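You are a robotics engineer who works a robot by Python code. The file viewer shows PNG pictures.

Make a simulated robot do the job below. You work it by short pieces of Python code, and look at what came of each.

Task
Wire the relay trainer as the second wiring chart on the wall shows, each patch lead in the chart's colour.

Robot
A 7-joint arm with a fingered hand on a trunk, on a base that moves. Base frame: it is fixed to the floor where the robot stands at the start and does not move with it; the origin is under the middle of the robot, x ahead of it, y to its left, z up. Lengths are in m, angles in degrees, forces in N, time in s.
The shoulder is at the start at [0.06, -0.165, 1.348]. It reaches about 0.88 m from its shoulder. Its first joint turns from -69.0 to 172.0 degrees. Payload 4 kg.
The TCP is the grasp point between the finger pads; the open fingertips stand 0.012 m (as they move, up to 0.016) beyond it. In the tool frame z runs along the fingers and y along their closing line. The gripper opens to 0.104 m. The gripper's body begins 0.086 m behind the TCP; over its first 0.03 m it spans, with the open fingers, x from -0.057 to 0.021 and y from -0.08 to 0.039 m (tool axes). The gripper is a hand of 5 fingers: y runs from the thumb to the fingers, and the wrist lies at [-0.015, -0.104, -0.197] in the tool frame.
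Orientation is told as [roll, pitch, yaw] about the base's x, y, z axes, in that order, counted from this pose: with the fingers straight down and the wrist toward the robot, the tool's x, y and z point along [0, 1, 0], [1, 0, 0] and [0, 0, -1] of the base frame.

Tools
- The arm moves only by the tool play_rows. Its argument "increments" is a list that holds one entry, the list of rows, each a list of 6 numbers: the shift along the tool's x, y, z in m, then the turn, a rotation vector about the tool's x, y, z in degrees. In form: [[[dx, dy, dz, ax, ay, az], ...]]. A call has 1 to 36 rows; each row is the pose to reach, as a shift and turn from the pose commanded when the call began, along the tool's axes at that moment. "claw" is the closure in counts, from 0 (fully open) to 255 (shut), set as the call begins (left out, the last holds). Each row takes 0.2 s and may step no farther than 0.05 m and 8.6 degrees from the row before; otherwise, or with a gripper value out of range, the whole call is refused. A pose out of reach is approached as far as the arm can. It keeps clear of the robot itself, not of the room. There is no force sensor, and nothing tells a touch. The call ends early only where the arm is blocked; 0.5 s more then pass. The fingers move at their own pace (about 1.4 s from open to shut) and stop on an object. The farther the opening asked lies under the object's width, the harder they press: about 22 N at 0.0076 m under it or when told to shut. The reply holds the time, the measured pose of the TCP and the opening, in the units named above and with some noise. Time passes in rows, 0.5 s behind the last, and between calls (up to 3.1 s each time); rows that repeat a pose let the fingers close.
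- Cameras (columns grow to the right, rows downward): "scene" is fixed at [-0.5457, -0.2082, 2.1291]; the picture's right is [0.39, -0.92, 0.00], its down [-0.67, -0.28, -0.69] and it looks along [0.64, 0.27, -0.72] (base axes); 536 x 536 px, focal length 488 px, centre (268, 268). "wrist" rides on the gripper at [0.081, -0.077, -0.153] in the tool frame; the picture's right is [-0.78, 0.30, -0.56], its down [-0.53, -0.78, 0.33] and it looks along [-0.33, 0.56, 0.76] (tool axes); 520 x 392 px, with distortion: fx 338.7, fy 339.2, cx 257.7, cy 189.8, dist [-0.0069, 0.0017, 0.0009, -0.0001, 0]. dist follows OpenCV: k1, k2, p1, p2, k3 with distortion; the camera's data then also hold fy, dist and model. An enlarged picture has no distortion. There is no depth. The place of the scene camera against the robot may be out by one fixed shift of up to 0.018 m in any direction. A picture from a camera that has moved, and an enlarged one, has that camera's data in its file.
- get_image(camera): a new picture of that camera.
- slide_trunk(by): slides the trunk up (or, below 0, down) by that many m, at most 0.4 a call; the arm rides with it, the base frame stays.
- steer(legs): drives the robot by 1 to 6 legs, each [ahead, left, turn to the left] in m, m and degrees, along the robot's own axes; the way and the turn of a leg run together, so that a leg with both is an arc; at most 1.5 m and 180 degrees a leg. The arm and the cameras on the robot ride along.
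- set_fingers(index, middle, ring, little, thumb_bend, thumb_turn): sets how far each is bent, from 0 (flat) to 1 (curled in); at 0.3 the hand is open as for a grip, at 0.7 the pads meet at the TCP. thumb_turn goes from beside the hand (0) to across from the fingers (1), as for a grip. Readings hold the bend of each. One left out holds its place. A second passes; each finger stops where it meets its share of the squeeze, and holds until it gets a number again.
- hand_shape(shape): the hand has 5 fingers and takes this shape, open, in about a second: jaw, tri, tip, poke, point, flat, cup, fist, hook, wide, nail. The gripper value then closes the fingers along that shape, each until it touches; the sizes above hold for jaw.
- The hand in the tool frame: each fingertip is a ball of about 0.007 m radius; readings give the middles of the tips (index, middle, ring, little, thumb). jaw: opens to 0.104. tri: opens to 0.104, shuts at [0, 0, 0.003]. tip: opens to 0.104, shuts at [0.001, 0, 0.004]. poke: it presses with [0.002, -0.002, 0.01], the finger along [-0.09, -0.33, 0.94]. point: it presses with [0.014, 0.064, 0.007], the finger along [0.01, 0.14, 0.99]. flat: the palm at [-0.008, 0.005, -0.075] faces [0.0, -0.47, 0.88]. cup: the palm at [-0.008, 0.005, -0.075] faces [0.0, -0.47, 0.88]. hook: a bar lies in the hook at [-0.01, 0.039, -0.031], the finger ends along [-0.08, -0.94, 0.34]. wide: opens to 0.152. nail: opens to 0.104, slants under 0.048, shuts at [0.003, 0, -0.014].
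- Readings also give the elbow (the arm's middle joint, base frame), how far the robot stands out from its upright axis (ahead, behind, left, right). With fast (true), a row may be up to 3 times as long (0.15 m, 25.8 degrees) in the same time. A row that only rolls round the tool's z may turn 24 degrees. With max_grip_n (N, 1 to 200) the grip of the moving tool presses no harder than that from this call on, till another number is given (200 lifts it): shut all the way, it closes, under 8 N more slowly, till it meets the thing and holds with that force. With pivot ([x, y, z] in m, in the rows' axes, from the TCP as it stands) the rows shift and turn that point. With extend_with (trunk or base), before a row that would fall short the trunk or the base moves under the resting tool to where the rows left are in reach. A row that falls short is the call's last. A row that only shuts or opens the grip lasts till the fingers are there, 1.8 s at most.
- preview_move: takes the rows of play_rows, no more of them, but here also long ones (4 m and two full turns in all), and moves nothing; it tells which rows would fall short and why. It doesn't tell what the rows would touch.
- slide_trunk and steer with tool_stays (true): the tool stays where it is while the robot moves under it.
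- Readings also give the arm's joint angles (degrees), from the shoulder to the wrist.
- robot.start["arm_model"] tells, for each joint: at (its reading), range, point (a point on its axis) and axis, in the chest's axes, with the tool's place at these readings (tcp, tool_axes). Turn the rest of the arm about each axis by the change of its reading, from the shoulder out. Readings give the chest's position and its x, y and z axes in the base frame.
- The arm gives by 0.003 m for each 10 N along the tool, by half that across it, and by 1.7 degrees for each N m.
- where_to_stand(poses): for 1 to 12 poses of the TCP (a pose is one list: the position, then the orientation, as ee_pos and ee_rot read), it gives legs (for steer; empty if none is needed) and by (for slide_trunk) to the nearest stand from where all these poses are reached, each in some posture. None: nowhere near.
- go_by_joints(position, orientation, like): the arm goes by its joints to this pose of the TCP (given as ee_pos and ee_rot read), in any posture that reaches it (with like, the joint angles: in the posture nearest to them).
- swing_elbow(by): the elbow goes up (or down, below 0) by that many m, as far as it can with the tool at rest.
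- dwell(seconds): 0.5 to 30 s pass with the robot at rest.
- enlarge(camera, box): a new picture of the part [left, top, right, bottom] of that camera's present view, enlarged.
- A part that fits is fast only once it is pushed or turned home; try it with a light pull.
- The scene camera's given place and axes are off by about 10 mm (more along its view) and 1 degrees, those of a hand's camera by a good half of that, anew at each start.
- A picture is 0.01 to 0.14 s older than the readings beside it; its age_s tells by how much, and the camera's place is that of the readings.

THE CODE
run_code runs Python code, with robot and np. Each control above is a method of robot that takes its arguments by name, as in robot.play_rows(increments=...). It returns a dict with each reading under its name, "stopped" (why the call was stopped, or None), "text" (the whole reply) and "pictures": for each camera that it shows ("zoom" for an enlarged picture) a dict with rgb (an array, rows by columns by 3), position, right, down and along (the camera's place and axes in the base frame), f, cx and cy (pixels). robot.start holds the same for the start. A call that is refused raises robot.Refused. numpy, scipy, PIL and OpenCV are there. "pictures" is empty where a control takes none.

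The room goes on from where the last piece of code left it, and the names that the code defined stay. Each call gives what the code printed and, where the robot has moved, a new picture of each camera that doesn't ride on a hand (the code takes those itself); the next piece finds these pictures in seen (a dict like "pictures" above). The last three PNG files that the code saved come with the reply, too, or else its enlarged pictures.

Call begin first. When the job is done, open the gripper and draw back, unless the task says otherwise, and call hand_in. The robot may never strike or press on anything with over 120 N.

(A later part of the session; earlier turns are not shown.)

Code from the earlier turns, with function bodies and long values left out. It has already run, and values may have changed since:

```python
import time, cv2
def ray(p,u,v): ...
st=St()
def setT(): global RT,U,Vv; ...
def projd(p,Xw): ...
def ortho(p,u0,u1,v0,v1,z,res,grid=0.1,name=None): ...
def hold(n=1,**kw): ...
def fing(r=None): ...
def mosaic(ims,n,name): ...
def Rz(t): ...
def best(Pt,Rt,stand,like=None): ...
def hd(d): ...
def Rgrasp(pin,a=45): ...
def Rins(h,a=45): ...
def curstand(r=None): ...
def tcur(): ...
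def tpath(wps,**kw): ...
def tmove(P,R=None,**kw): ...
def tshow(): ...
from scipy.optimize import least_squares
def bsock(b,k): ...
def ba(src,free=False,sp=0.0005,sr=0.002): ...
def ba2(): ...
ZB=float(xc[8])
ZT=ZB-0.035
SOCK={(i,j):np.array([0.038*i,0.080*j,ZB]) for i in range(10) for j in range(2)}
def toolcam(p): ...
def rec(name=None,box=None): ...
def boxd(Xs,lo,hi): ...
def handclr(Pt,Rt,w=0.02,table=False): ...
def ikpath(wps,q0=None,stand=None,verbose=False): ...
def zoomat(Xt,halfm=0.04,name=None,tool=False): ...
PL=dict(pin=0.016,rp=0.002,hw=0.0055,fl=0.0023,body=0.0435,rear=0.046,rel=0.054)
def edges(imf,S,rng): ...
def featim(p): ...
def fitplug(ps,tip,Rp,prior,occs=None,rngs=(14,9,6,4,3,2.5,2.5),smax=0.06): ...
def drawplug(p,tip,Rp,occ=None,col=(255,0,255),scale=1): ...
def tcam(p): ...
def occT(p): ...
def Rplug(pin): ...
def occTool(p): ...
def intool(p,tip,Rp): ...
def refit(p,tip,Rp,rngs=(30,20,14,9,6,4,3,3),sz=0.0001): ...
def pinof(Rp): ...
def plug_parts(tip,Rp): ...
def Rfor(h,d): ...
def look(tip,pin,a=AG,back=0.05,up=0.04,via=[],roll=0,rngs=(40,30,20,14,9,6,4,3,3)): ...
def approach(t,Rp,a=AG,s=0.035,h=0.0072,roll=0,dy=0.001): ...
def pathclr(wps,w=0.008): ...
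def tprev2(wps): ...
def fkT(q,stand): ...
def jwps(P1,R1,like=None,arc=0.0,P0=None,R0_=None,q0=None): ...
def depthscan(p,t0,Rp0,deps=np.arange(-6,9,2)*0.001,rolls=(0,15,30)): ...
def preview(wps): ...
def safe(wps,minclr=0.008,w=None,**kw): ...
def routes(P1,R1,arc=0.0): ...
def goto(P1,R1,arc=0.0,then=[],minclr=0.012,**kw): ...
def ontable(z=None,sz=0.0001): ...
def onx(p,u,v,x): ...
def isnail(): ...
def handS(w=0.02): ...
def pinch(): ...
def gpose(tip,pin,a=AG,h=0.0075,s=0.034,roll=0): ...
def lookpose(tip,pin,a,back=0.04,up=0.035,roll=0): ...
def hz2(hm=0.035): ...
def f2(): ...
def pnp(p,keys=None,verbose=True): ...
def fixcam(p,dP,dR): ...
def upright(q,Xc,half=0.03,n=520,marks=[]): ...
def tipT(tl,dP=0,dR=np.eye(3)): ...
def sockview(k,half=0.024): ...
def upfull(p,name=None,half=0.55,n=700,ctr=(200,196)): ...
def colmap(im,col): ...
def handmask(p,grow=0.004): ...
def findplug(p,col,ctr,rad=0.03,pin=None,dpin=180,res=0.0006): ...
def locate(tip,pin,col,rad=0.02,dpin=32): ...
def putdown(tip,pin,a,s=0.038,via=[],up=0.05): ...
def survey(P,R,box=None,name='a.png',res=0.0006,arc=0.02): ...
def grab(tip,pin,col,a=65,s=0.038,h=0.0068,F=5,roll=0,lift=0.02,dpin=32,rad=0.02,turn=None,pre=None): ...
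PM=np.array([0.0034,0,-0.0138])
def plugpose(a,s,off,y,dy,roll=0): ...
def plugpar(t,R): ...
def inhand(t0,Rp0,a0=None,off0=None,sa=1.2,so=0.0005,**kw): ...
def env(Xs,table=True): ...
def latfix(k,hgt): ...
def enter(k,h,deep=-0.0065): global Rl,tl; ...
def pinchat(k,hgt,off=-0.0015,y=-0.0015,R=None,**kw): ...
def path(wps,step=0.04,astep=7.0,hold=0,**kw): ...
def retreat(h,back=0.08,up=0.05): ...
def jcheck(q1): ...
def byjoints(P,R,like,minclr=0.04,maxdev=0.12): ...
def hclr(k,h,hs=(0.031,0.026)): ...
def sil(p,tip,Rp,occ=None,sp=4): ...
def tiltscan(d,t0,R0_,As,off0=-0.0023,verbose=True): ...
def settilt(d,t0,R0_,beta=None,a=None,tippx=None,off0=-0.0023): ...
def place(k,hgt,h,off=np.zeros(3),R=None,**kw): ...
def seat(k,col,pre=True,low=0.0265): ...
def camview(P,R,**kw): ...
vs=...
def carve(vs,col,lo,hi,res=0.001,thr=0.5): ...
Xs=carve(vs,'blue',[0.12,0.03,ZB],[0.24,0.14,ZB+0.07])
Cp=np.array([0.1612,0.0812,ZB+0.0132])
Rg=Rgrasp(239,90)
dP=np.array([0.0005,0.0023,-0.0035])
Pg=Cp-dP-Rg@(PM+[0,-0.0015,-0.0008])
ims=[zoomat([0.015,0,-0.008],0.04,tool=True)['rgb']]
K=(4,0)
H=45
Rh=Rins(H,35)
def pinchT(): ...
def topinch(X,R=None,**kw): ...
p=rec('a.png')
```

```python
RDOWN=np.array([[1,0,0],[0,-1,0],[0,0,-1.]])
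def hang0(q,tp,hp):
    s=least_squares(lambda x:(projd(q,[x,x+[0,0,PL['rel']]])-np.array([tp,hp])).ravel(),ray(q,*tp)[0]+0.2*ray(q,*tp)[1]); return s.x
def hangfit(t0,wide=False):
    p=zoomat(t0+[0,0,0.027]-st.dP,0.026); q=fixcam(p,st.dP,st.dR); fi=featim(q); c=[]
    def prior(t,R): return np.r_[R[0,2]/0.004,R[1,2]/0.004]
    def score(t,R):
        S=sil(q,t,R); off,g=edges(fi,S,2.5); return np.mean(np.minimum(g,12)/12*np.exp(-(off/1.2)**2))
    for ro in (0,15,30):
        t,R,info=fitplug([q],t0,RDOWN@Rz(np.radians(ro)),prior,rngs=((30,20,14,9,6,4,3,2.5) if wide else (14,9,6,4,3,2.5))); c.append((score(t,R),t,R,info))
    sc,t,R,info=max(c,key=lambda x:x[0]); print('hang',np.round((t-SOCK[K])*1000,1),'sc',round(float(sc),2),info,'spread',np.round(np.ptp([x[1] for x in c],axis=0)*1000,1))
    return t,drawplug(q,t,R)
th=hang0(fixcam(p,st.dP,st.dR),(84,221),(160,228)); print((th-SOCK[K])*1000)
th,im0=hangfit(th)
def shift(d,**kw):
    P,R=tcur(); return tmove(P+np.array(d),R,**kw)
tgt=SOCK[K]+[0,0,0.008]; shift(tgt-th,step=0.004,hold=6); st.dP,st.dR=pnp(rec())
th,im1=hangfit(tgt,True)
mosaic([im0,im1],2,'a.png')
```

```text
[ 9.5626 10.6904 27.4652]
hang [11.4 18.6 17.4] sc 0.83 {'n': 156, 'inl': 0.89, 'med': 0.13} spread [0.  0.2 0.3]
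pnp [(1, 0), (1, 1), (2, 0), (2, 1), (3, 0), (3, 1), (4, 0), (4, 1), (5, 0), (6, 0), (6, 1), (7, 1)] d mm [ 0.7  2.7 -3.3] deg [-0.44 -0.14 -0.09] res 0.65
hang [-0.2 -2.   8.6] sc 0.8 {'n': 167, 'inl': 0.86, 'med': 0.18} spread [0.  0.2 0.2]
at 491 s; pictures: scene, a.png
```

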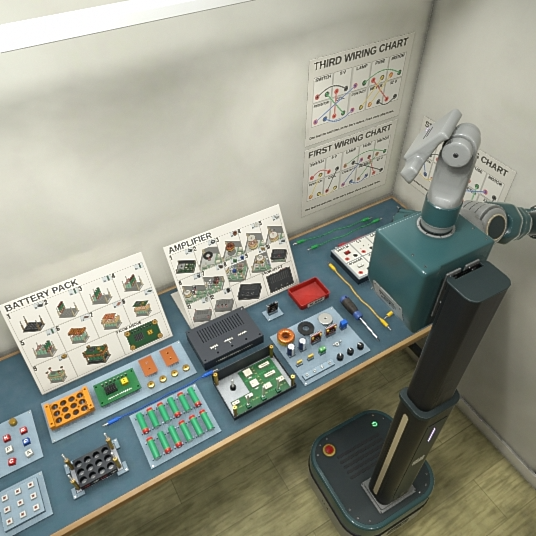

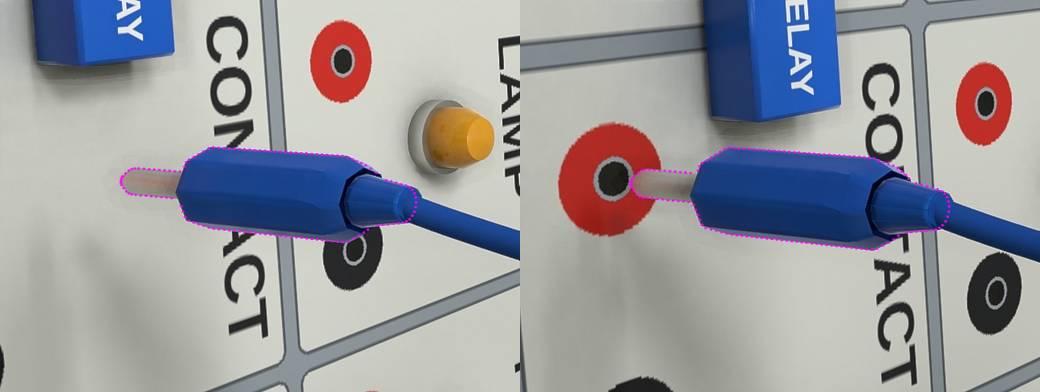

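```python
tgt=SOCK[K]+[0,0,0.003]; shift(tgt-th,step=0.002,hold=5); st.dP,st.dR=pnp(rec())
th,im0=hangfit(tgt); ims=[im0]
tgt=SOCK[K]+[0,0,0.002]; shift(tgt-th,step=0.002,hold=4)
for dz in (-0.003,-0.003,-0.003):
    shift([0,0,dz],step=0.0015,hold=2); ims.append(zoomat(SOCK[K]+[0,0,0.022]-st.dP,0.026)['rgb'])
mosaic(ims,2,'a.png')
```

```text
pnp [(1, 1), (2, 0), (2, 1), (3, 0), (3, 1), (4, 0), (4, 1), (5, 0), (6, 0), (6, 1), (7, 1)] d mm [ 0.7  2.8 -2.9] deg [-0.43 -0.13 -0.09] res 0.13
hang [0.  0.6 3.4] sc 0.82 {'n': 165, 'inl': 0.87, 'med': 0.15} spread [0.2 0.8 1. ]
at 497 s; pictures: scene, a.png
```

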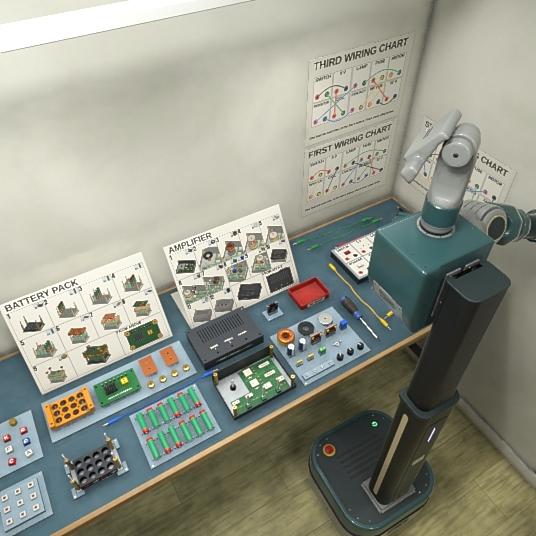

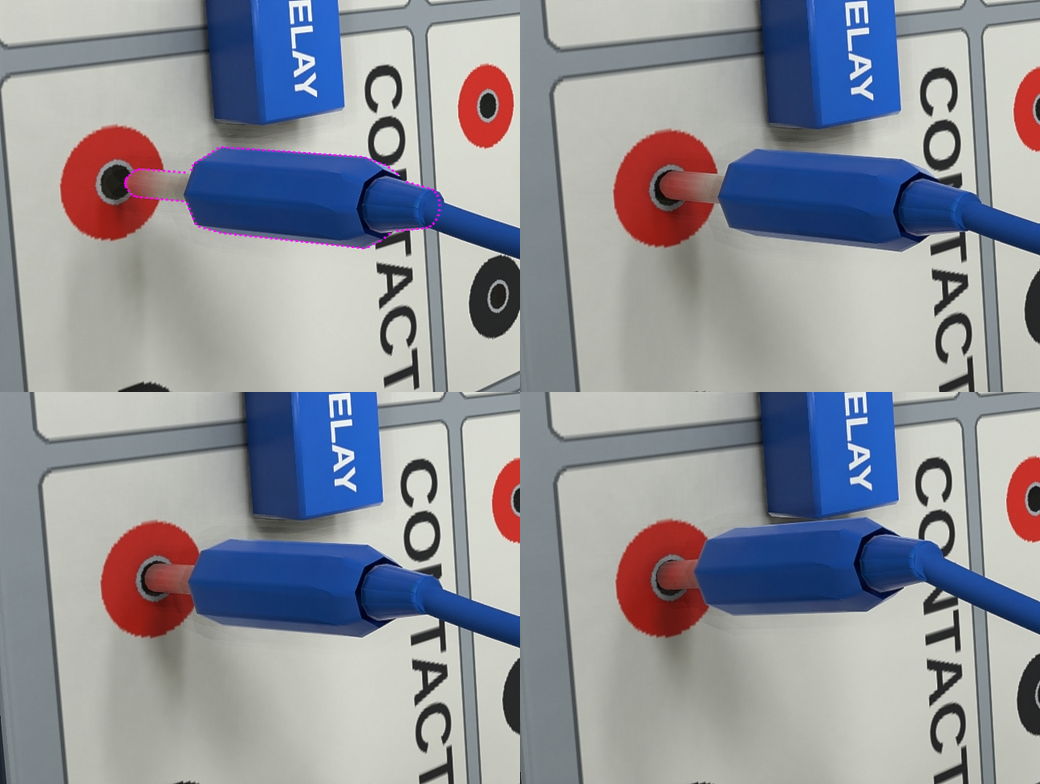

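```python
shift([0.005,0.003,0.001],step=0.002,hold=2); ims=[zoomat(SOCK[K]+[0,0,0.022]-st.dP,0.026)['rgb']]
hold(3,claw=205,max_grip_n=12); ims.append(zoomat(SOCK[K]+[0,0,0.022]-st.dP,0.026)['rgb'])
shift(-0.03*hd(H)+[0,0,0.005],step=0.008,hold=2); p=rec(); ims.append(p['rgb'])
mosaic(ims,3,'a.png')
```

```text
at 501 s; pictures: scene, a.png
```

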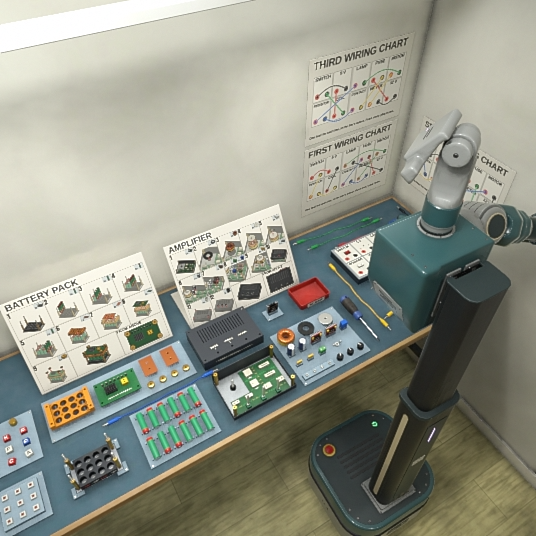

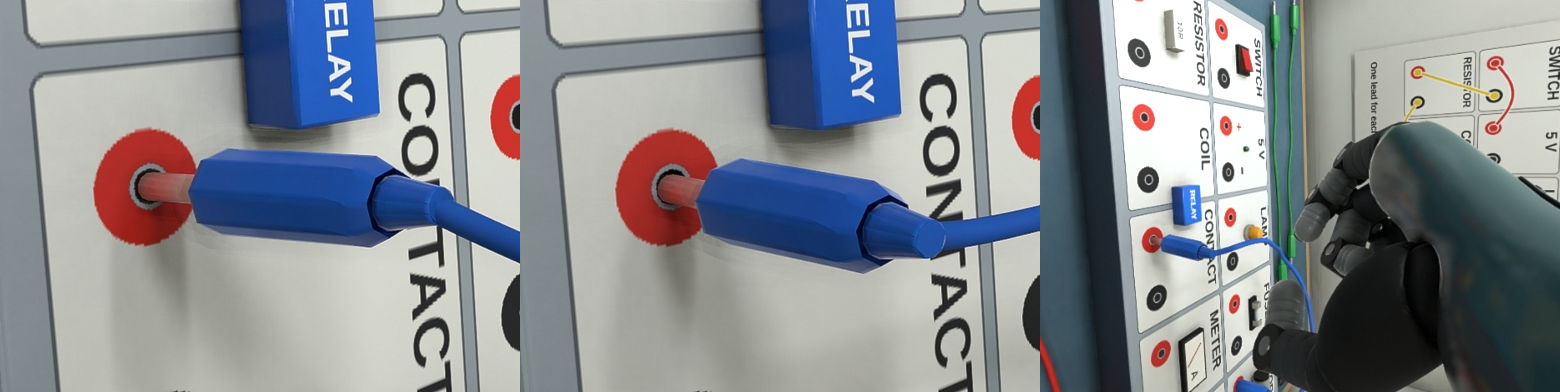

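```python
def Rdir(d):
    d=np.array(d)/np.linalg.norm(d); x=np.cross([0,1,0],d); x/=np.linalg.norm(x); return np.array([x,np.cross(d,x),d]).T
def leanfit(k,p=None,depth=0.005):
    st.dP,st.dR=pnp(rec()); p=zoomat(SOCK[k]+[0,0,0.022]-st.dP,0.028); q=fixcam(p,st.dP,st.dR); fi=featim(q)
    H_=occTool(p); P,R=tcur(); oc=np.c_[P+st.dP+H_[:,:3]@(st.dR@R).T,H_[:,3]]
    def pose(lu,lv,dep,ro): d=-np.array([lu,lv,1.]); d/=np.linalg.norm(d); return SOCK[k]+d*dep,Rdir(d)@Rz(np.radians(ro))
    def score(t,R,rg=2.5,sg=1.2):
        S=sil(q,t,R,oc,sp=6); S=S[S[:,2]>ZB+0.001]
        if len(S)<20: return 0
        off,g=edges(fi,S,rg); return np.mean(np.minimum(g,15)/15*np.exp(-(off/sg)**2))
    c=sorted([(score(*pose(lu,lv,dep,11),6,4),lu,lv,dep) for lu in np.arange(-0.28,0.29,0.04) for lv in np.arange(-0.28,0.29,0.04) for dep in (depth,) if np.hypot(lu,lv)<0.3],reverse=True)
    def prior(t,R):
        x=t+R[:,2]*(ZB-t[2])/R[2,2]-SOCK[k]; return np.r_[x[:2]/0.0002,(ZB-t[2]-depth)/0.003]
    res=[]
    for _,lu,lv,dep in c[:3]:
        for ro in (0,22):
            t,R,info=fitplug([q],*pose(lu,lv,dep,ro),prior,[oc],rngs=(12,8,5,3,2.5)); res.append((score(t,R),t,R,info))
    sc,t,R,info=max(res,key=lambda x:x[0]); print('lean',np.round(np.degrees(-R[:2,2]),1),'depth',round((ZB-t[2])*1000,1),'sc',round(float(sc),2),info)
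    return t,R,drawplug(q,t,R,oc)
ts,Rs,im0=leanfit(K)
Ri=Rins(H,62); X=ts-0.038*Rs[:,2]
topinch(X-0.035*hd(H)+[0,0,0.03],Ri,step=0.015,astep=5,hold=2)
ts,Rs,im1=leanfit(K); X=ts-0.038*Rs[:,2]
mosaic([im0,im1],2,'a.png')
```

```text
pnp [(0, 1), (1, 0), (1, 1), (2, 0), (2, 1), (3, 0), (3, 1), (4, 1), (5, 0), (5, 1), (6, 0), (6, 1)] d mm [ 1.5  3.  -2.8] deg [-0.38 -0.1  -0.08] res 0.09
lean [ 3.7 -2.8] depth 3.6 sc 0.79 {'n': 157, 'inl': 0.76, 'med': 0.23}
pnp [(1, 0), (2, 0), (3, 0)] d mm [ 1.1  2.2 -3.3] deg [ 0.06  0.18 -0.12] res 0.08
lean [ 4.1 -2.6] depth 3.4 sc 0.79 {'n': 195, 'inl': 0.86, 'med': 0.17}
at 503 s; pictures: scene, a.png
```

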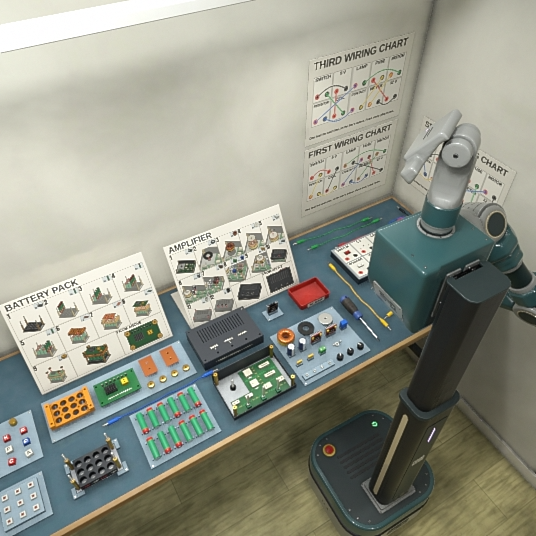

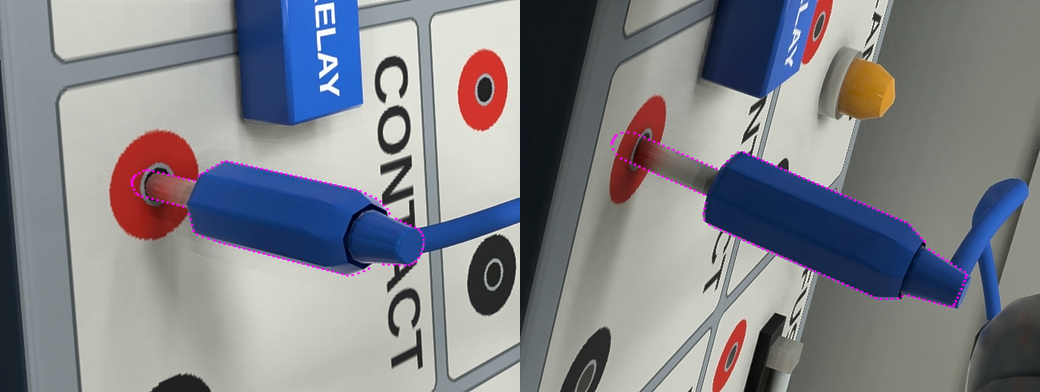

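```python
tshow()
def regrip(k,ts,Rs,h,s=0.038):
    X=ts-s*Rs[:,2]-0.002*hd(h)+0.002*hd(h+90)
    topinch(X-0.015*hd(h)+[0,0,0.003],step=0.01,minclr=0.002); topinch(X,step=0.005,hold=1,minclr=0.002)
    hold(5,claw=255,max_grip_n=5); f2()
    hh=X[2]-ZB; pinchat(k,hh-0.001,off=-0.0023,y=-0.002,step=0.002); pinchat(k,hh-0.003,off=-0.0023,y=-0.002,step=0.002,hold=1)
    return sockview(k,0.034)[0]['rgb'][0:470,100:420]
im=regrip(K,ts,Rs,H)
ims=seat(K,'blue'); mosaic([im]+ims,5,'a.png')
```

```text
t 502.7 T [ 0.1378 -0.0201  0.896 ] cmd-meas mm [0.2 0.3 2.6] deg [ 0.6 -0.1  0.4] w 0.0213 q [-34.0, 30.9, -2.3, 116.5, -31.2, -21.0, -11.2] elbT [ 0.154 -0.514  1.087] 
0.0075 [0.75, 0.98, 1.0, 1.0, 0.5, 1.0] [[4.1, 9.6, -14.1], [-7.3, -3.2, -55.7], [-25.5, -7.2, -63.0], [2.8, -13.6, -14.9]]
0.0 [0.77, 0.98, 1.0, 1.0, 1.0, 1.0] [[5.3, 2.2, -15.2], [-9.0, -3.7, -55.6], [-26.0, -6.6, -63.6], [2.4, -8.0, -15.3]]
t 517.9 T [0.1583 0.0101 0.8672] cmd-meas mm [ 0.2 -2.5 -5.8] deg [-0.3 -0.  -0.1] w 0.0 q [-27.4, 30.3, -2.8, 106.5, -31.2, -15.3, -10.7] elbT [ 0.152 -0.484  1.065]
at 521 s; pictures: scene, a.png
```

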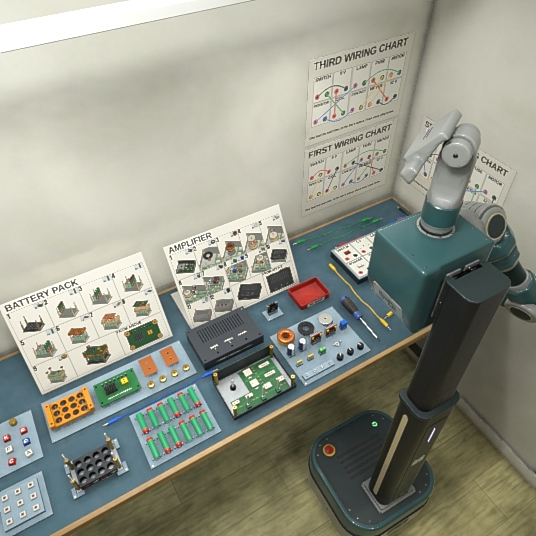

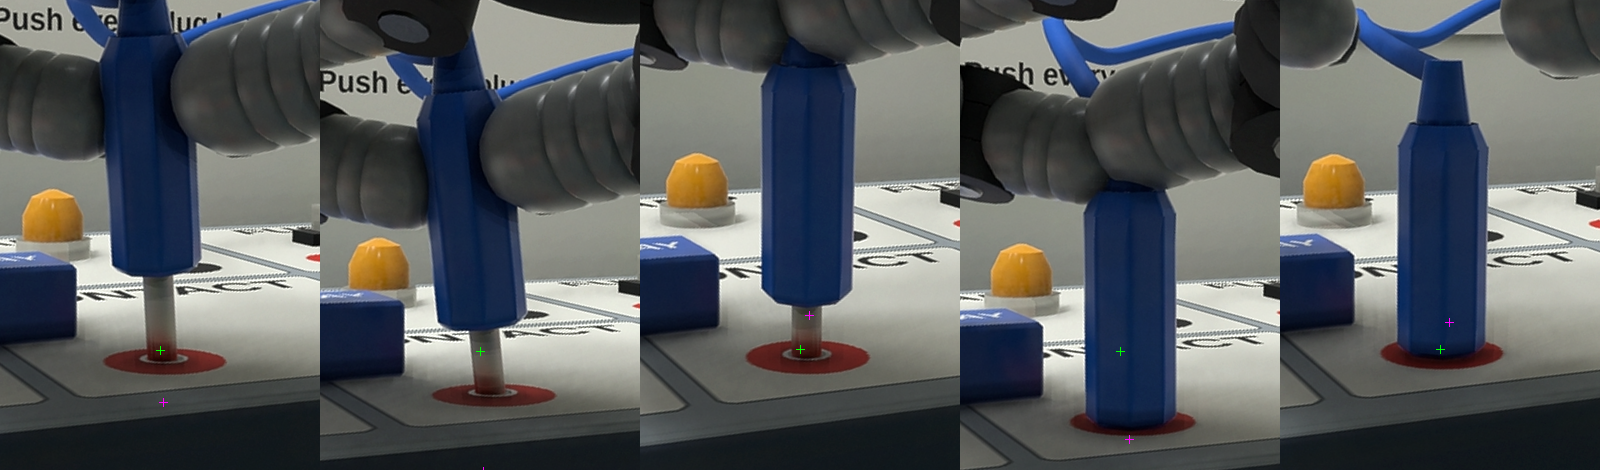

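```python
hold(2,claw=200); retreat(H,0.06,0.07)
assert goto([0.22,0.03,1.02],Rins(45,30),hold=2); tshow()
p=rec('a.png'); ortho(p,0.0,0.44,-0.1,0.25,ZB,0.0006,grid=0.038,name='b.png');
```

```text
t 526.2 T [0.2193 0.0331 1.018 ] cmd-meas mm [ 0.7 -3.1  2. ] deg [ 0.4 -0.1 -0.1] w 0.023 q [-53.2, 83.0, 29.4, 115.9, 57.5, -26.4, -20.4] elbT [ 0.324 -0.385  1.309]
at 526 s; pictures: scene, a.png, b.png
```

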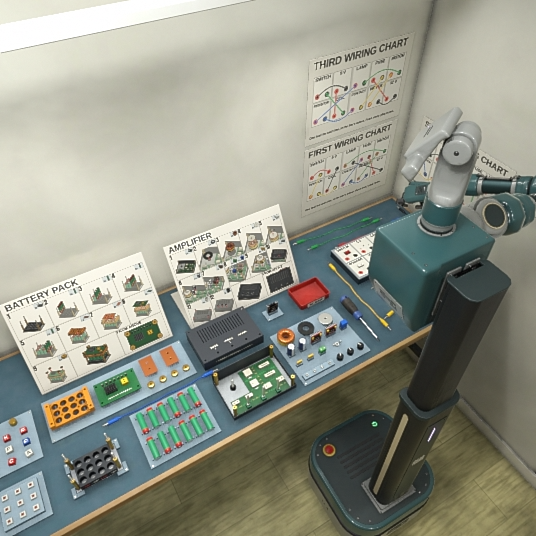

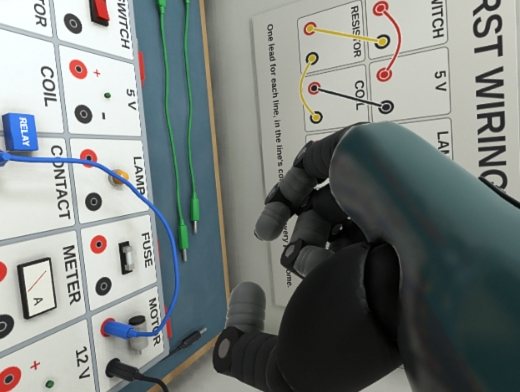

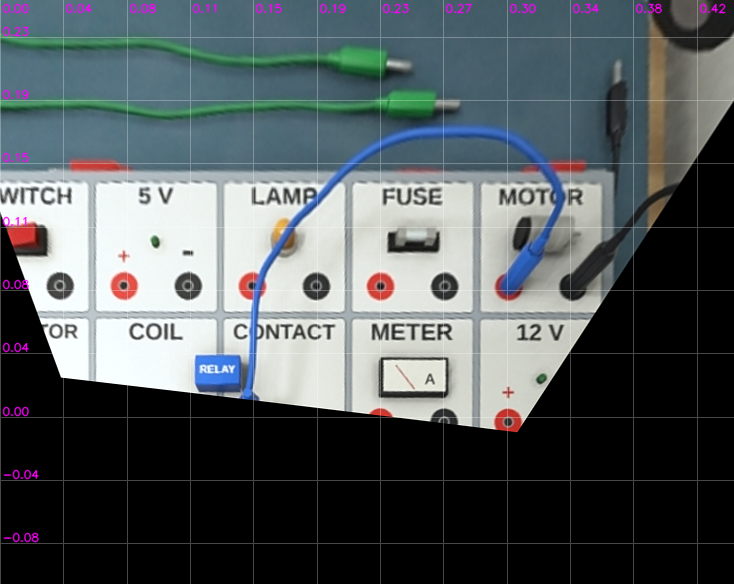

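```python
assert goto([0.06,-0.09,0.93],Rgrasp(90,90),arc=0.02,hold=1); tshow()
st.last=robot.hand_shape(shape='poke'); hold(3); fing()
p=rec('a.png'); st.dP,st.dR=pnp(p)
ortho(p,-0.06,0.14,-0.16,0.0,ZT+0.0055,0.0004,grid=0.02,name='b.png');
```

```text
t 533.1 T [ 0.059  -0.0889  0.9272] cmd-meas mm [ 1.  -1.1  2.8] deg [0.2 0.1 0.3] w 0.023 q [-9.6, -1.9, -6.6, 125.4, -44.1, -112.7, 76.0] elbT [-0.027 -0.397  1.002] 
poke w 0.0 bend [0.71, 0.93, 0.95, 0.96, 1.0, 1.0] tips [[0.0014, -0.0023, 0.003], [-0.009, -0.004, -0.0466], [-0.0248, -0.0067, -0.0546], [-0.0371, -0.0088, -0.0613], [0.0063, -0.0028, -0.0409]]
pnp [(1, 0), (2, 0), (3, 0), (4, 1)] d mm [ 2.   3.1 -2.8] deg [-0.17  0.09 -0.25] res 0.03
at 536 s; pictures: scene, a.png, b.png
```

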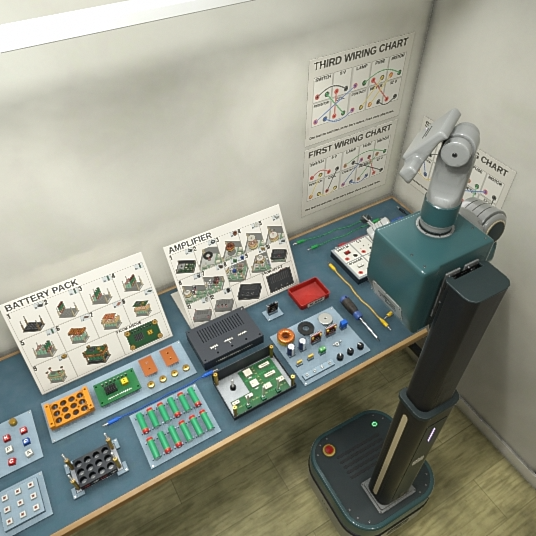

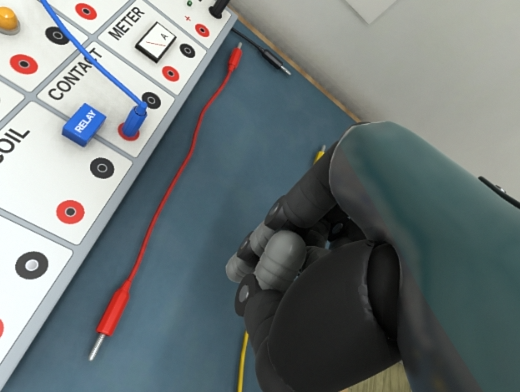

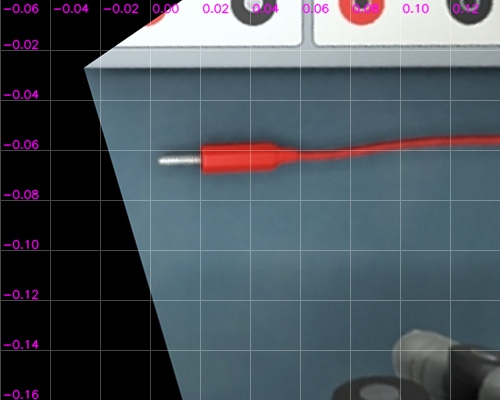

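```python
import inspect
print(vars(st).keys())
tshow()
```

```text
sv (p, name)
ray (p, u, v)
onz (p, u, v, z)
tri (rs)
rpy2R (rpy)
R2rpy (R)
meas (r=None)
resync (r)
show (r=None)
rows_to (wps, step=0.04, astep=7.0, P0=None, Rs=None)
enc (poses, P0, Rs)
path (wps, step=0.04, astep=7.0, hold=0, **kw)
move (P, R=None, **kw)
prev (wps)
wr (name=None)
zoom (cam, box, name=None)
proj (p, X)
rec (name=None, box=None)
setT ()
T2W (t)
W2T (w)
projd (p, Xw)
ortho (p, u0, u1, v0, v1, z, res, grid=0.1, name=None)
Rfrom (x=None, y=None, z=None)
hz (half=55, off=(0, 0, -0.06))
hold (n=1, **kw)
fing (r=None)
mosaic (ims, n, name)
rod (a, t)
fk (q)
chest (r=None)
Ry (t)
Rz (t)
Rx (t)
wrap (a)
ik_all (Pt, Rt, stand, sw=array([-3.1416, -3.0369, -2.9322, -2.8274, -2.7227, -2.618 , -2.5133, -2.4086, -2.3038, -2.1991, -2.0944, -1.9897, -1.885 , -1.7802, -1.6755,
       -1.5708, -1.4661, -1.3614, -1.2566, -1.1519, -1.0472, -0.9425, -0.8378, -0.733 , -0.6283, -0.5236, -0.4189, -0.3142, -0.2094, -0.1047,
        0.    ,  0.1047,  0.2094,  0.3142,  0.4189,  0.5236,  0.6283,  0.733 ,  0.8378,  0.9425,  1.0472,  1.1519,  1.2566,  1.3614,  1.4661,
        1.5708,  1.6755,  1.7802,  1.885 ,  1.9897,  2.0944,  2.1991,  2.3038,  2.4086,  2.5133,  2.618 ,  2.7227,  2.8274,  2.9322,  3.0369]))
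env (Xs, table=True)
handclr (Pt, Rt, w=0.02, table=False)
armclr (el, Wt, Sb)
best (Pt, Rt, stand, like=None)
hd (d)
Rgrasp (pin, a=45)
Rins (h, a=45)
curstand (r=None)
feas (P, fn, stand)
drive (u, v, hdg, order='tr')
tcur ()
tmeas ()
tpath (wps, **kw)
tmove (P, R=None, **kw)
tshow ()
tprev (wps)
det_sock (p, Xt, half=0.02, res=0.0002, rad=0.0085, tol=0.25)
camtool (p)
corr (p, cal, src='cam', dp=None)
bsock (b, k)
ba (src, free=False, sp=0.0005, sr=0.002)
ba2 ()
toolcam (p)
boxd (Xs, lo, hi)
handS (w=0.02)
gpose (tip, pin, a=48, h=0.0075, s=0.034, roll=0)
ikpath (wps, q0=None, stand=None, verbose=False)
zoomat (Xt, halfm=0.04, name=None, tool=False)
plug_parts (tip, Rp)
sil (p, tip, Rp, occ=None, sp=4)
edges (imf, S, rng)
featim (p)
fitplug (ps, tip, Rp, prior, occs=None, rngs=(14, 9, 6, 4, 3, 2.5, 2.5), smax=0.06)
drawplug (p, tip, Rp, occ=None, col=(255, 0, 255), scale=1)
tcam (p)
occT (p)
Rplug (pin)
ontable (z=None, sz=0.0001)
occTool (p)
intool (p, tip, Rp)
refit (p, tip, Rp, rngs=(30, 20, 14, 9, 6, 4, 3, 3), sz=0.0001)
pinof (Rp)
inhand (t0, Rp0, a0=None, off0=None, sa=1.2, so=0.0005, **kw)
f (x)
Rfor (h, d)
look (tip, pin, a=48, back=0.05, up=0.04, via=[], roll=0, rngs=(40, 30, 20, 14, 9, 6, 4, 3, 3))
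approach (t, Rp, a=48, s=0.035, h=0.0072, roll=0, dy=0.001)
pathclr (wps, w=0.008)
tprev2 (wps)
fkT (q, stand)
jwps (P1, R1, like=None, arc=0.0, P0=None, R0_=None, q0=None)
safe (wps, minclr=0.008, w=None, **kw)
depthscan (p, t0, Rp0, deps=array([-0.006, -0.004, -0.002,  0.   ,  0.002,  0.004,  0.006,  0.008]), rolls=(0, 15, 30))
preview (wps)
routes (P1, R1, arc=0.0)
goto (P1, R1, arc=0.0, then=[], minclr=0.012, **kw)
_handS_tip (w=0.02)
pinch ()
onx (p, u, v, x)
isnail ()
lookpose (tip, pin, a, back=0.04, up=0.035, roll=0)
locate (tip, pin, col, rad=0.02, dpin=32)
hz2 (hm=0.035)
f2 ()
pnp (p, keys=None, verbose=True)
fixcam (p, dP, dR)
upright (q, Xc, half=0.03, n=520, marks=[])
tipT (tl, dP=0, dR=array([[1., 0., 0.],
       [0., 1., 0.],
       [0., 0., 1.]]))
place (k, hgt, h, off=array([0., 0., 0.]), R=None, **kw)
sockview (k, half=0.024)
upfull (p, name=None, half=0.55, n=700, ctr=(200, 196))
colmap (im, col)
handmask (p, grow=0.004)
findplug (p, col, ctr, rad=0.03, pin=None, dpin=180, res=0.0006)
putdown (tip, pin, a, s=0.038, via=[], up=0.05)
survey (P, R, box=None, name='a.png', res=0.0006, arc=0.02)
plugpose (a, s, off, y, dy, roll=0)
plugpar (t, R)
latfix (k, hgt)
enter (k, h, deep=-0.0065)
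pinchat (k, hgt, off=-0.0015, y=-0.0015, R=None, **kw)
seat (k, col, pre=True, low=0.0265)
retreat (h, back=0.08, up=0.05)
jcheck (q1)
byjoints (P, R, like, minclr=0.04, maxdev=0.12)
hclr (k, h, hs=(0.031, 0.026))
tiltscan (d, t0, R0_, As, off0=-0.0023, verbose=True)
settilt (d, t0, R0_, beta=None, a=None, tippx=None, off0=-0.0023)
camview (P, R, **kw)
carve (vs, col, lo, hi, res=0.001, thr=0.5)
pinchT ()
topinch (X, R=None, **kw)
hang0 (q, tp, hp)
hangfit (t0, wide=False)
shift (d, **kw)
Rdir (d)
leanfit (k, p=None, depth=0.005)
regrip (k, ts, Rs, h, s=0.038)
dict_keys(['last', 'P', 'R', 'ih', 'dP', 'dR', 'okloc', 'ims', 'loc', 'a0', 'ihsc', 'rim'])
t 535.6 T [ 0.0591 -0.089   0.9272] cmd-meas mm [ 0.9 -1.   2.8] deg [0.2 0.1 0.3] w 0.0 q [-9.6, -1.9, -6.6, 125.4, -44.1, -112.7, 76.0] elbT [-0.027 -0.397  1.002]
at 536 s; pictures: none, as the robot has not moved
```

```python
p=rec('a.png'); st.dP,st.dR=pnp(p); ortho(p,-0.12,0.42,-0.28,0.2,ZT+0.0055,0.0006,grid=0.05,name='b.png'); print(tcur()); f2()
```

```text
pnp [(1, 0), (2, 0), (3, 0), (4, 1)] d mm [ 2.   3.1 -2.9] deg [-0.18  0.09 -0.24] res 0.03
(array([ 0.06, -0.09,  0.93]), array([[-0.,  1.,  0.],
       [ 1., -0.,  0.],
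       [ 0., -0., -1.]]))
0.0 [0.71, 0.93, 0.95, 0.96, 1.0, 1.0] [[1.4, -2.3, 3.0], [-9.0, -4.0, -46.6], [-24.8, -6.7, -54.6], [6.3, -2.8, -40.9]]
at 536 s; pictures: a.png, b.png
```

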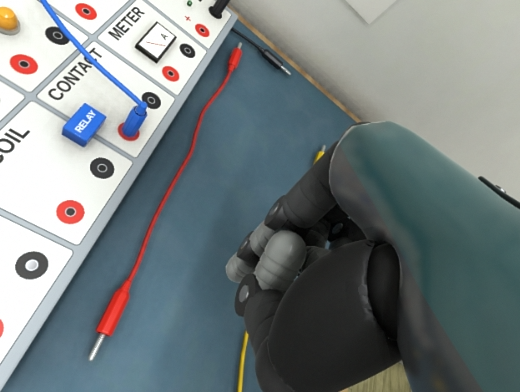

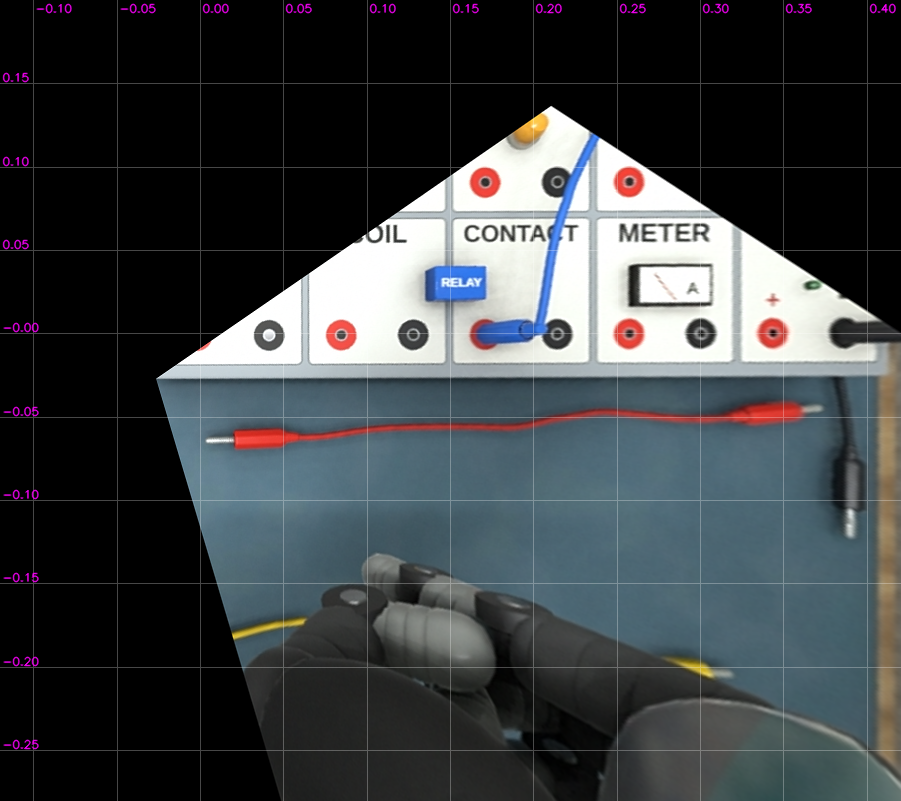

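```python
def absorb():
    st.P=st.P+RT@st.dP; st.R=RT@st.dR@RT.T@st.R; st.dP=np.zeros(3); st.dR=np.eye(3)
st.dR=np.eye(3); absorb()
TIPK=np.array([0.0014,-0.0023,0.003])
def ftip(X,R): return (np.array(X)-R@TIPK,R)
R=Rgrasp(90,90)
wps=[ftip((0.036,-0.042,ZT+0.06),R),ftip((0.036,-0.042,ZT+0.009),R),ftip((0.036,-0.095,ZT+0.009),R)]
print(preview(wps))
print(best(*wps[1],curstand(),like=np.array(st.last['joint angles'])))
```

```text
every row is in reach
{'q': array([  -3.3414,    9.7008,  -18.3628,  100.7789,  -27.9589, -104.5767,  102.2528]), 'el': array([ 0.0325, -0.3629,  1.0042]), 'mar': np.float64(10.423252488734008), 'cl': np.float64(0.1276410520944493), 'sc': np.float64(7.280434701006299)}
at 536 s; pictures: scene
```

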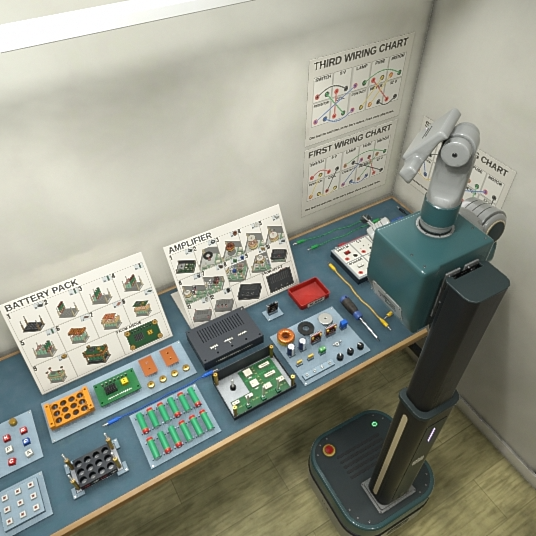

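```python
tpath(wps[:1],step=0.02,hold=1); p=rec(); i0=upfull(p,n=500)['rgb']
tpath(wps[1:2],step=0.012,hold=1); tshow(); i1=upfull(rec(),n=500)['rgb']
tpath(wps[2:],step=0.008,hold=1); i2=upfull(rec(),n=500)['rgb']
tpath([ftip((0.036,-0.09,ZT+0.015),R),(np.array([0.06,-0.10,0.93]),R)],step=0.02,hold=2); tshow()
mosaic([i0,i1,i2],3,'c.png')
p=rec('a.png'); ortho(p,-0.12,0.42,-0.28,0.2,ZT+0.0055,0.0006,grid=0.05,name='b.png')
```

```text
t 538.6 T [ 0.0366 -0.0464  0.8114] cmd-meas mm [1.7 3.  0.6] deg [0.3 0.1 0.3] w 0.0 q [-6.0, -1.7, -9.4, 100.6, -39.9, -98.8, 93.0] elbT [-0.026 -0.379  1.003] 
t 542.5 T [ 0.0575 -0.1032  0.9306] cmd-meas mm [ 2.5  3.2 -0.6] deg [0.3 0.1 0.3] w 0.0 q [-11.3, 1.4, -9.2, 127.9, -42.0, -115.6, 78.8] elbT [-0.01  -0.41   1.003]
at 543 s; pictures: scene, c.png, a.png, b.png
```

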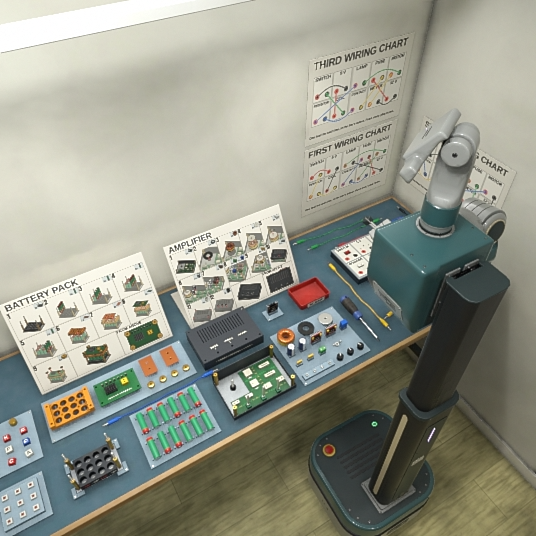

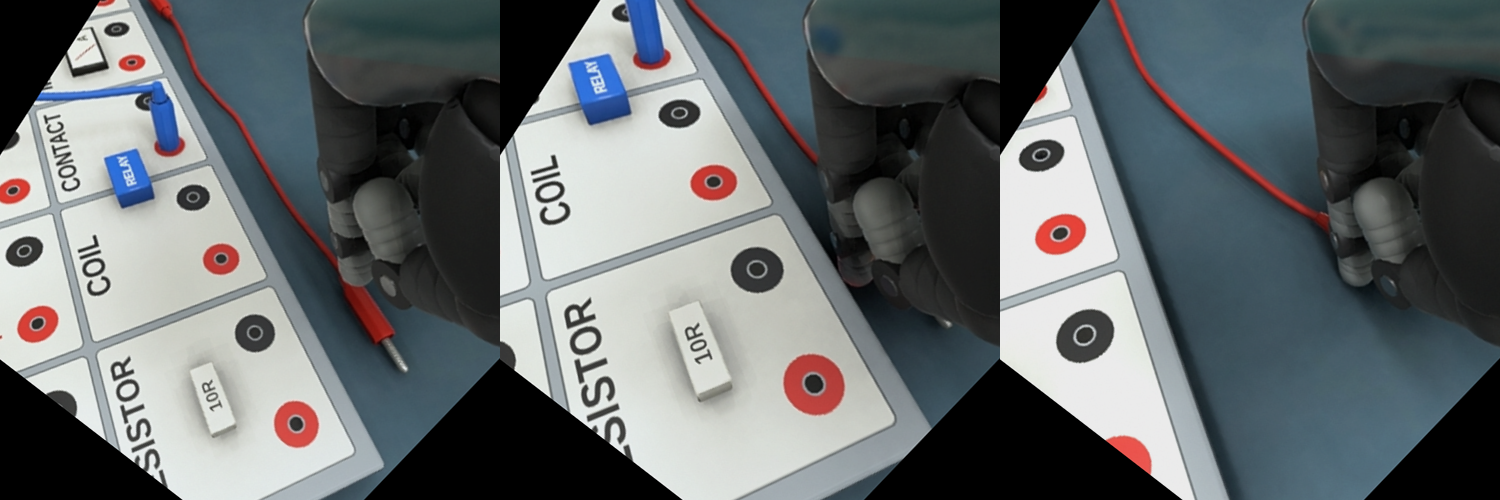

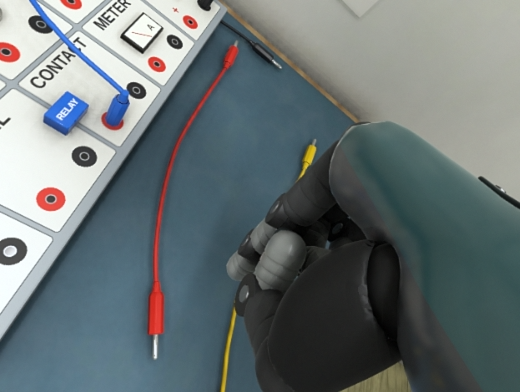

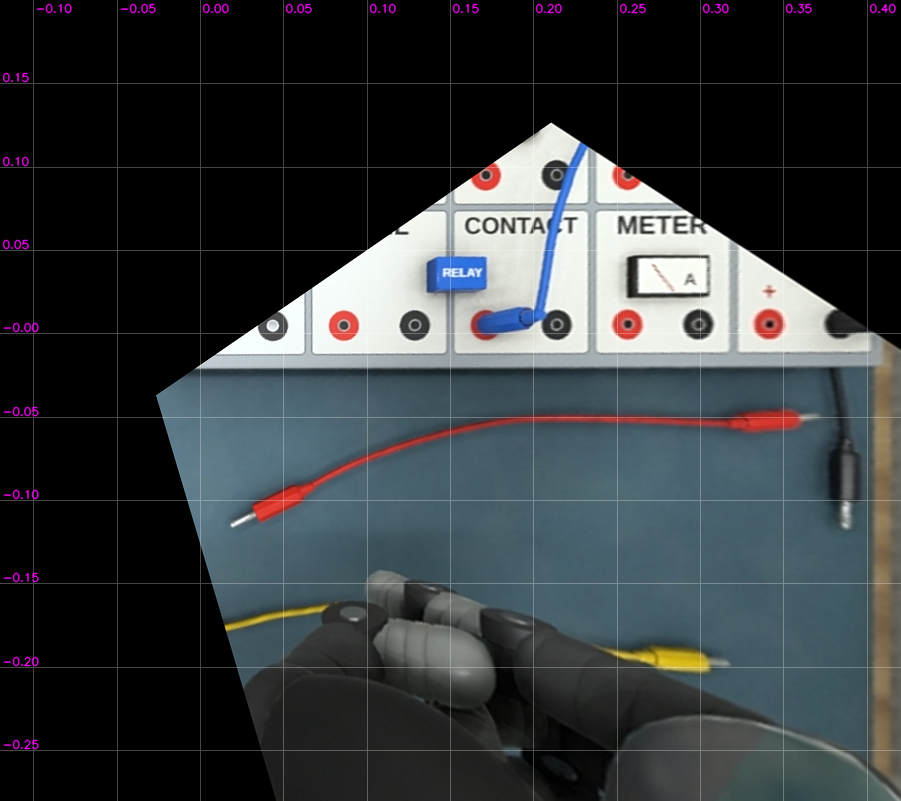

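```python
st.last=robot.hand_shape(shape='nail'); hold(5,claw=200,max_grip_n=12); f2()
tip=np.array([0.018,-0.115,ZT+0.0055]); pin=205
P,R=lookpose(tip,pin,65); print(P,best(P,R,curstand(),like=np.array(st.last['joint angles'])))
for h in (40,50,60,70): 
    Rr=Rins(h,65); Pp=SOCK[(8,0)]+[0,0,0.03]-Rr@PM; print(h,best(Pp,Rr,curstand()),[round(handclr(SOCK[(8,0)]+[0,0,hg]-Rr@PM,Rr,w).min()*1000,1) for hg,w in ((0.029,0.008),(0.044,0.016),(0.036,0.0))])
print(goto(P,R,hold=2)); tshow(); p=rec('a.png')
```

```text
0.022 [0.72, 0.93, 0.95, 0.96, 0.5, 1.0] [[3.1, 16.8, -14.0], [-9.0, -4.0, -46.6], [-24.8, -6.7, -54.6], [1.6, -18.5, -14.6]]
[ 0.0818 -0.0852  0.8282] {'q': array([-14.892 ,  15.4713,  25.4918,  96.9867,  63.0711, -81.4007, -43.6444]), 'el': array([ 0.0792, -0.4296,  1.0219]), 'mar': np.float64(33.5992548049811), 'cl': np.float64(0.15110456303434788), 'sc': np.float64(19.65050548612959)}
40 {'q': array([  42.1441,   73.8511, -110.5039,   88.7733,  -62.436 ,  -53.5522,   84.417 ]), 'el': array([ 0.3044, -0.2983,  1.2526]), 'mar': np.float64(36.49609436746027), 'cl': np.float64(0.07257578126244502), 'sc': np.float64(30.0)} [np.float64(17.7), np.float64(20.9), np.float64(20.2)]
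50 {'q': array([  33.7147,   75.6471, -100.7638,   84.4825,  -80.7182,  -47.7898,   94.5566]), 'el': array([ 0.3072, -0.3144,  1.2527]), 'mar': np.float64(46.236170766674576), 'cl': np.float64(0.06978903984378632), 'sc': np.float64(30.0)} [np.float64(14.2), np.float64(17.6), np.float64(16.9)]
60 {'q': array([  42.9539,   75.1669, -113.0346,   78.8599,  -95.6313,  -49.8083,  107.3574]), 'el': array([ 0.3069, -0.3029,  1.2587]), 'mar': np.float64(33.96540474654621), 'cl': np.float64(0.07008897564694871), 'sc': np.float64(30.0)} [np.float64(9.8), np.float64(13.6), np.float64(13.0)]
70 {'q': array([-22.4819,  55.8178,  -5.4441,  71.9108,  -7.8816,  35.3968, -19.8501]), 'el': array([ 0.2605, -0.4227,  1.1553]), 'mar': np.float64(43.518120403721696), 'cl': np.float64(0.06094356299221614), 'sc': np.float64(30.0)} [np.float64(4.6), np.float64(9.2), np.float64(8.0)]
 route clr 0.009
 route clr 0.009
 route clr 0.009
 route clr 0.009
 route clr 0.009
NO ROUTE
False
t 546.2 T [ 0.0576 -0.1029  0.9304] cmd-meas mm [ 2.4  2.9 -0.4] deg [0.2 0.1 0.3] w 0.022 q [-11.3, 1.4, -9.2, 127.8, -42.0, -115.6, 78.9] elbT [-0.01  -0.41   1.003]
at 546 s; pictures: scene, a.png
```

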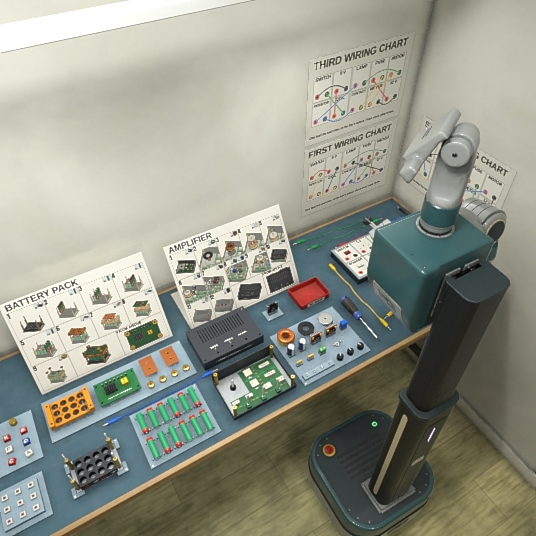

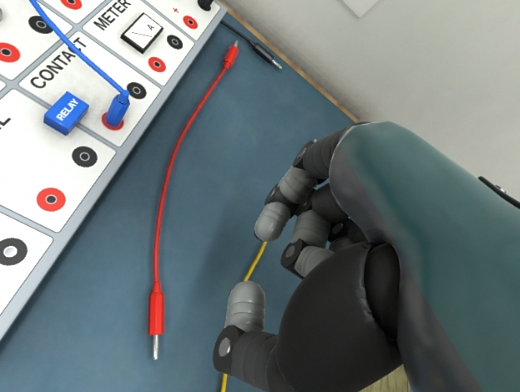

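```python
P,R=lookpose(tip,pin,65,back=0.035,up=0.045)
print(goto(P+[0,0,0.04],R,then=[(P,R)],hold=2,minclr=0.008)); tshow(); p=rec('a.png'); print(pnp(p)[0])
st.a0=65
g=grab(tip,pin,'red')
if g: tl,Rl=g
mosaic([cv2.resize(np.array(i),(520,392)) for i in st.ims],3,'c.png')
```

```text
True
t 550.8 T [ 0.0747 -0.0909  0.8391] cmd-meas mm [ 2.6  3.6 -0.9] deg [0.5 0.2 0.1] w 0.022 q [-22.1, 56.6, -11.5, 101.3, 92.3, -37.9, -29.1] elbT [ 0.263 -0.425  1.156] 
pnp [(0, 0), (0, 1), (1, 1)] d mm [-1.2 -1.  -0. ] deg [-0.47 -0.01 -0.13] res 0.05
[-0.0012 -0.001  -0.    ]
look 1.16 [ 0.0189 -0.1158  0.8055] -154.2 moved 1.2 {'n': 165, 'inl': 0.95, 'med': 0.13}
near [ 0.0199 -0.1162  0.8055] -154.3 {'n': 168, 'inl': 0.89, 'med': 0.08}
inhand a 64.9 s,off,y [37.7 -2.  -1.6] dy -0.027 gap 21.7 sc 0.87 {'n': 171, 'inl': 0.92, 'med': 0.2}
at 557 s; pictures: scene, a.png, c.png
```

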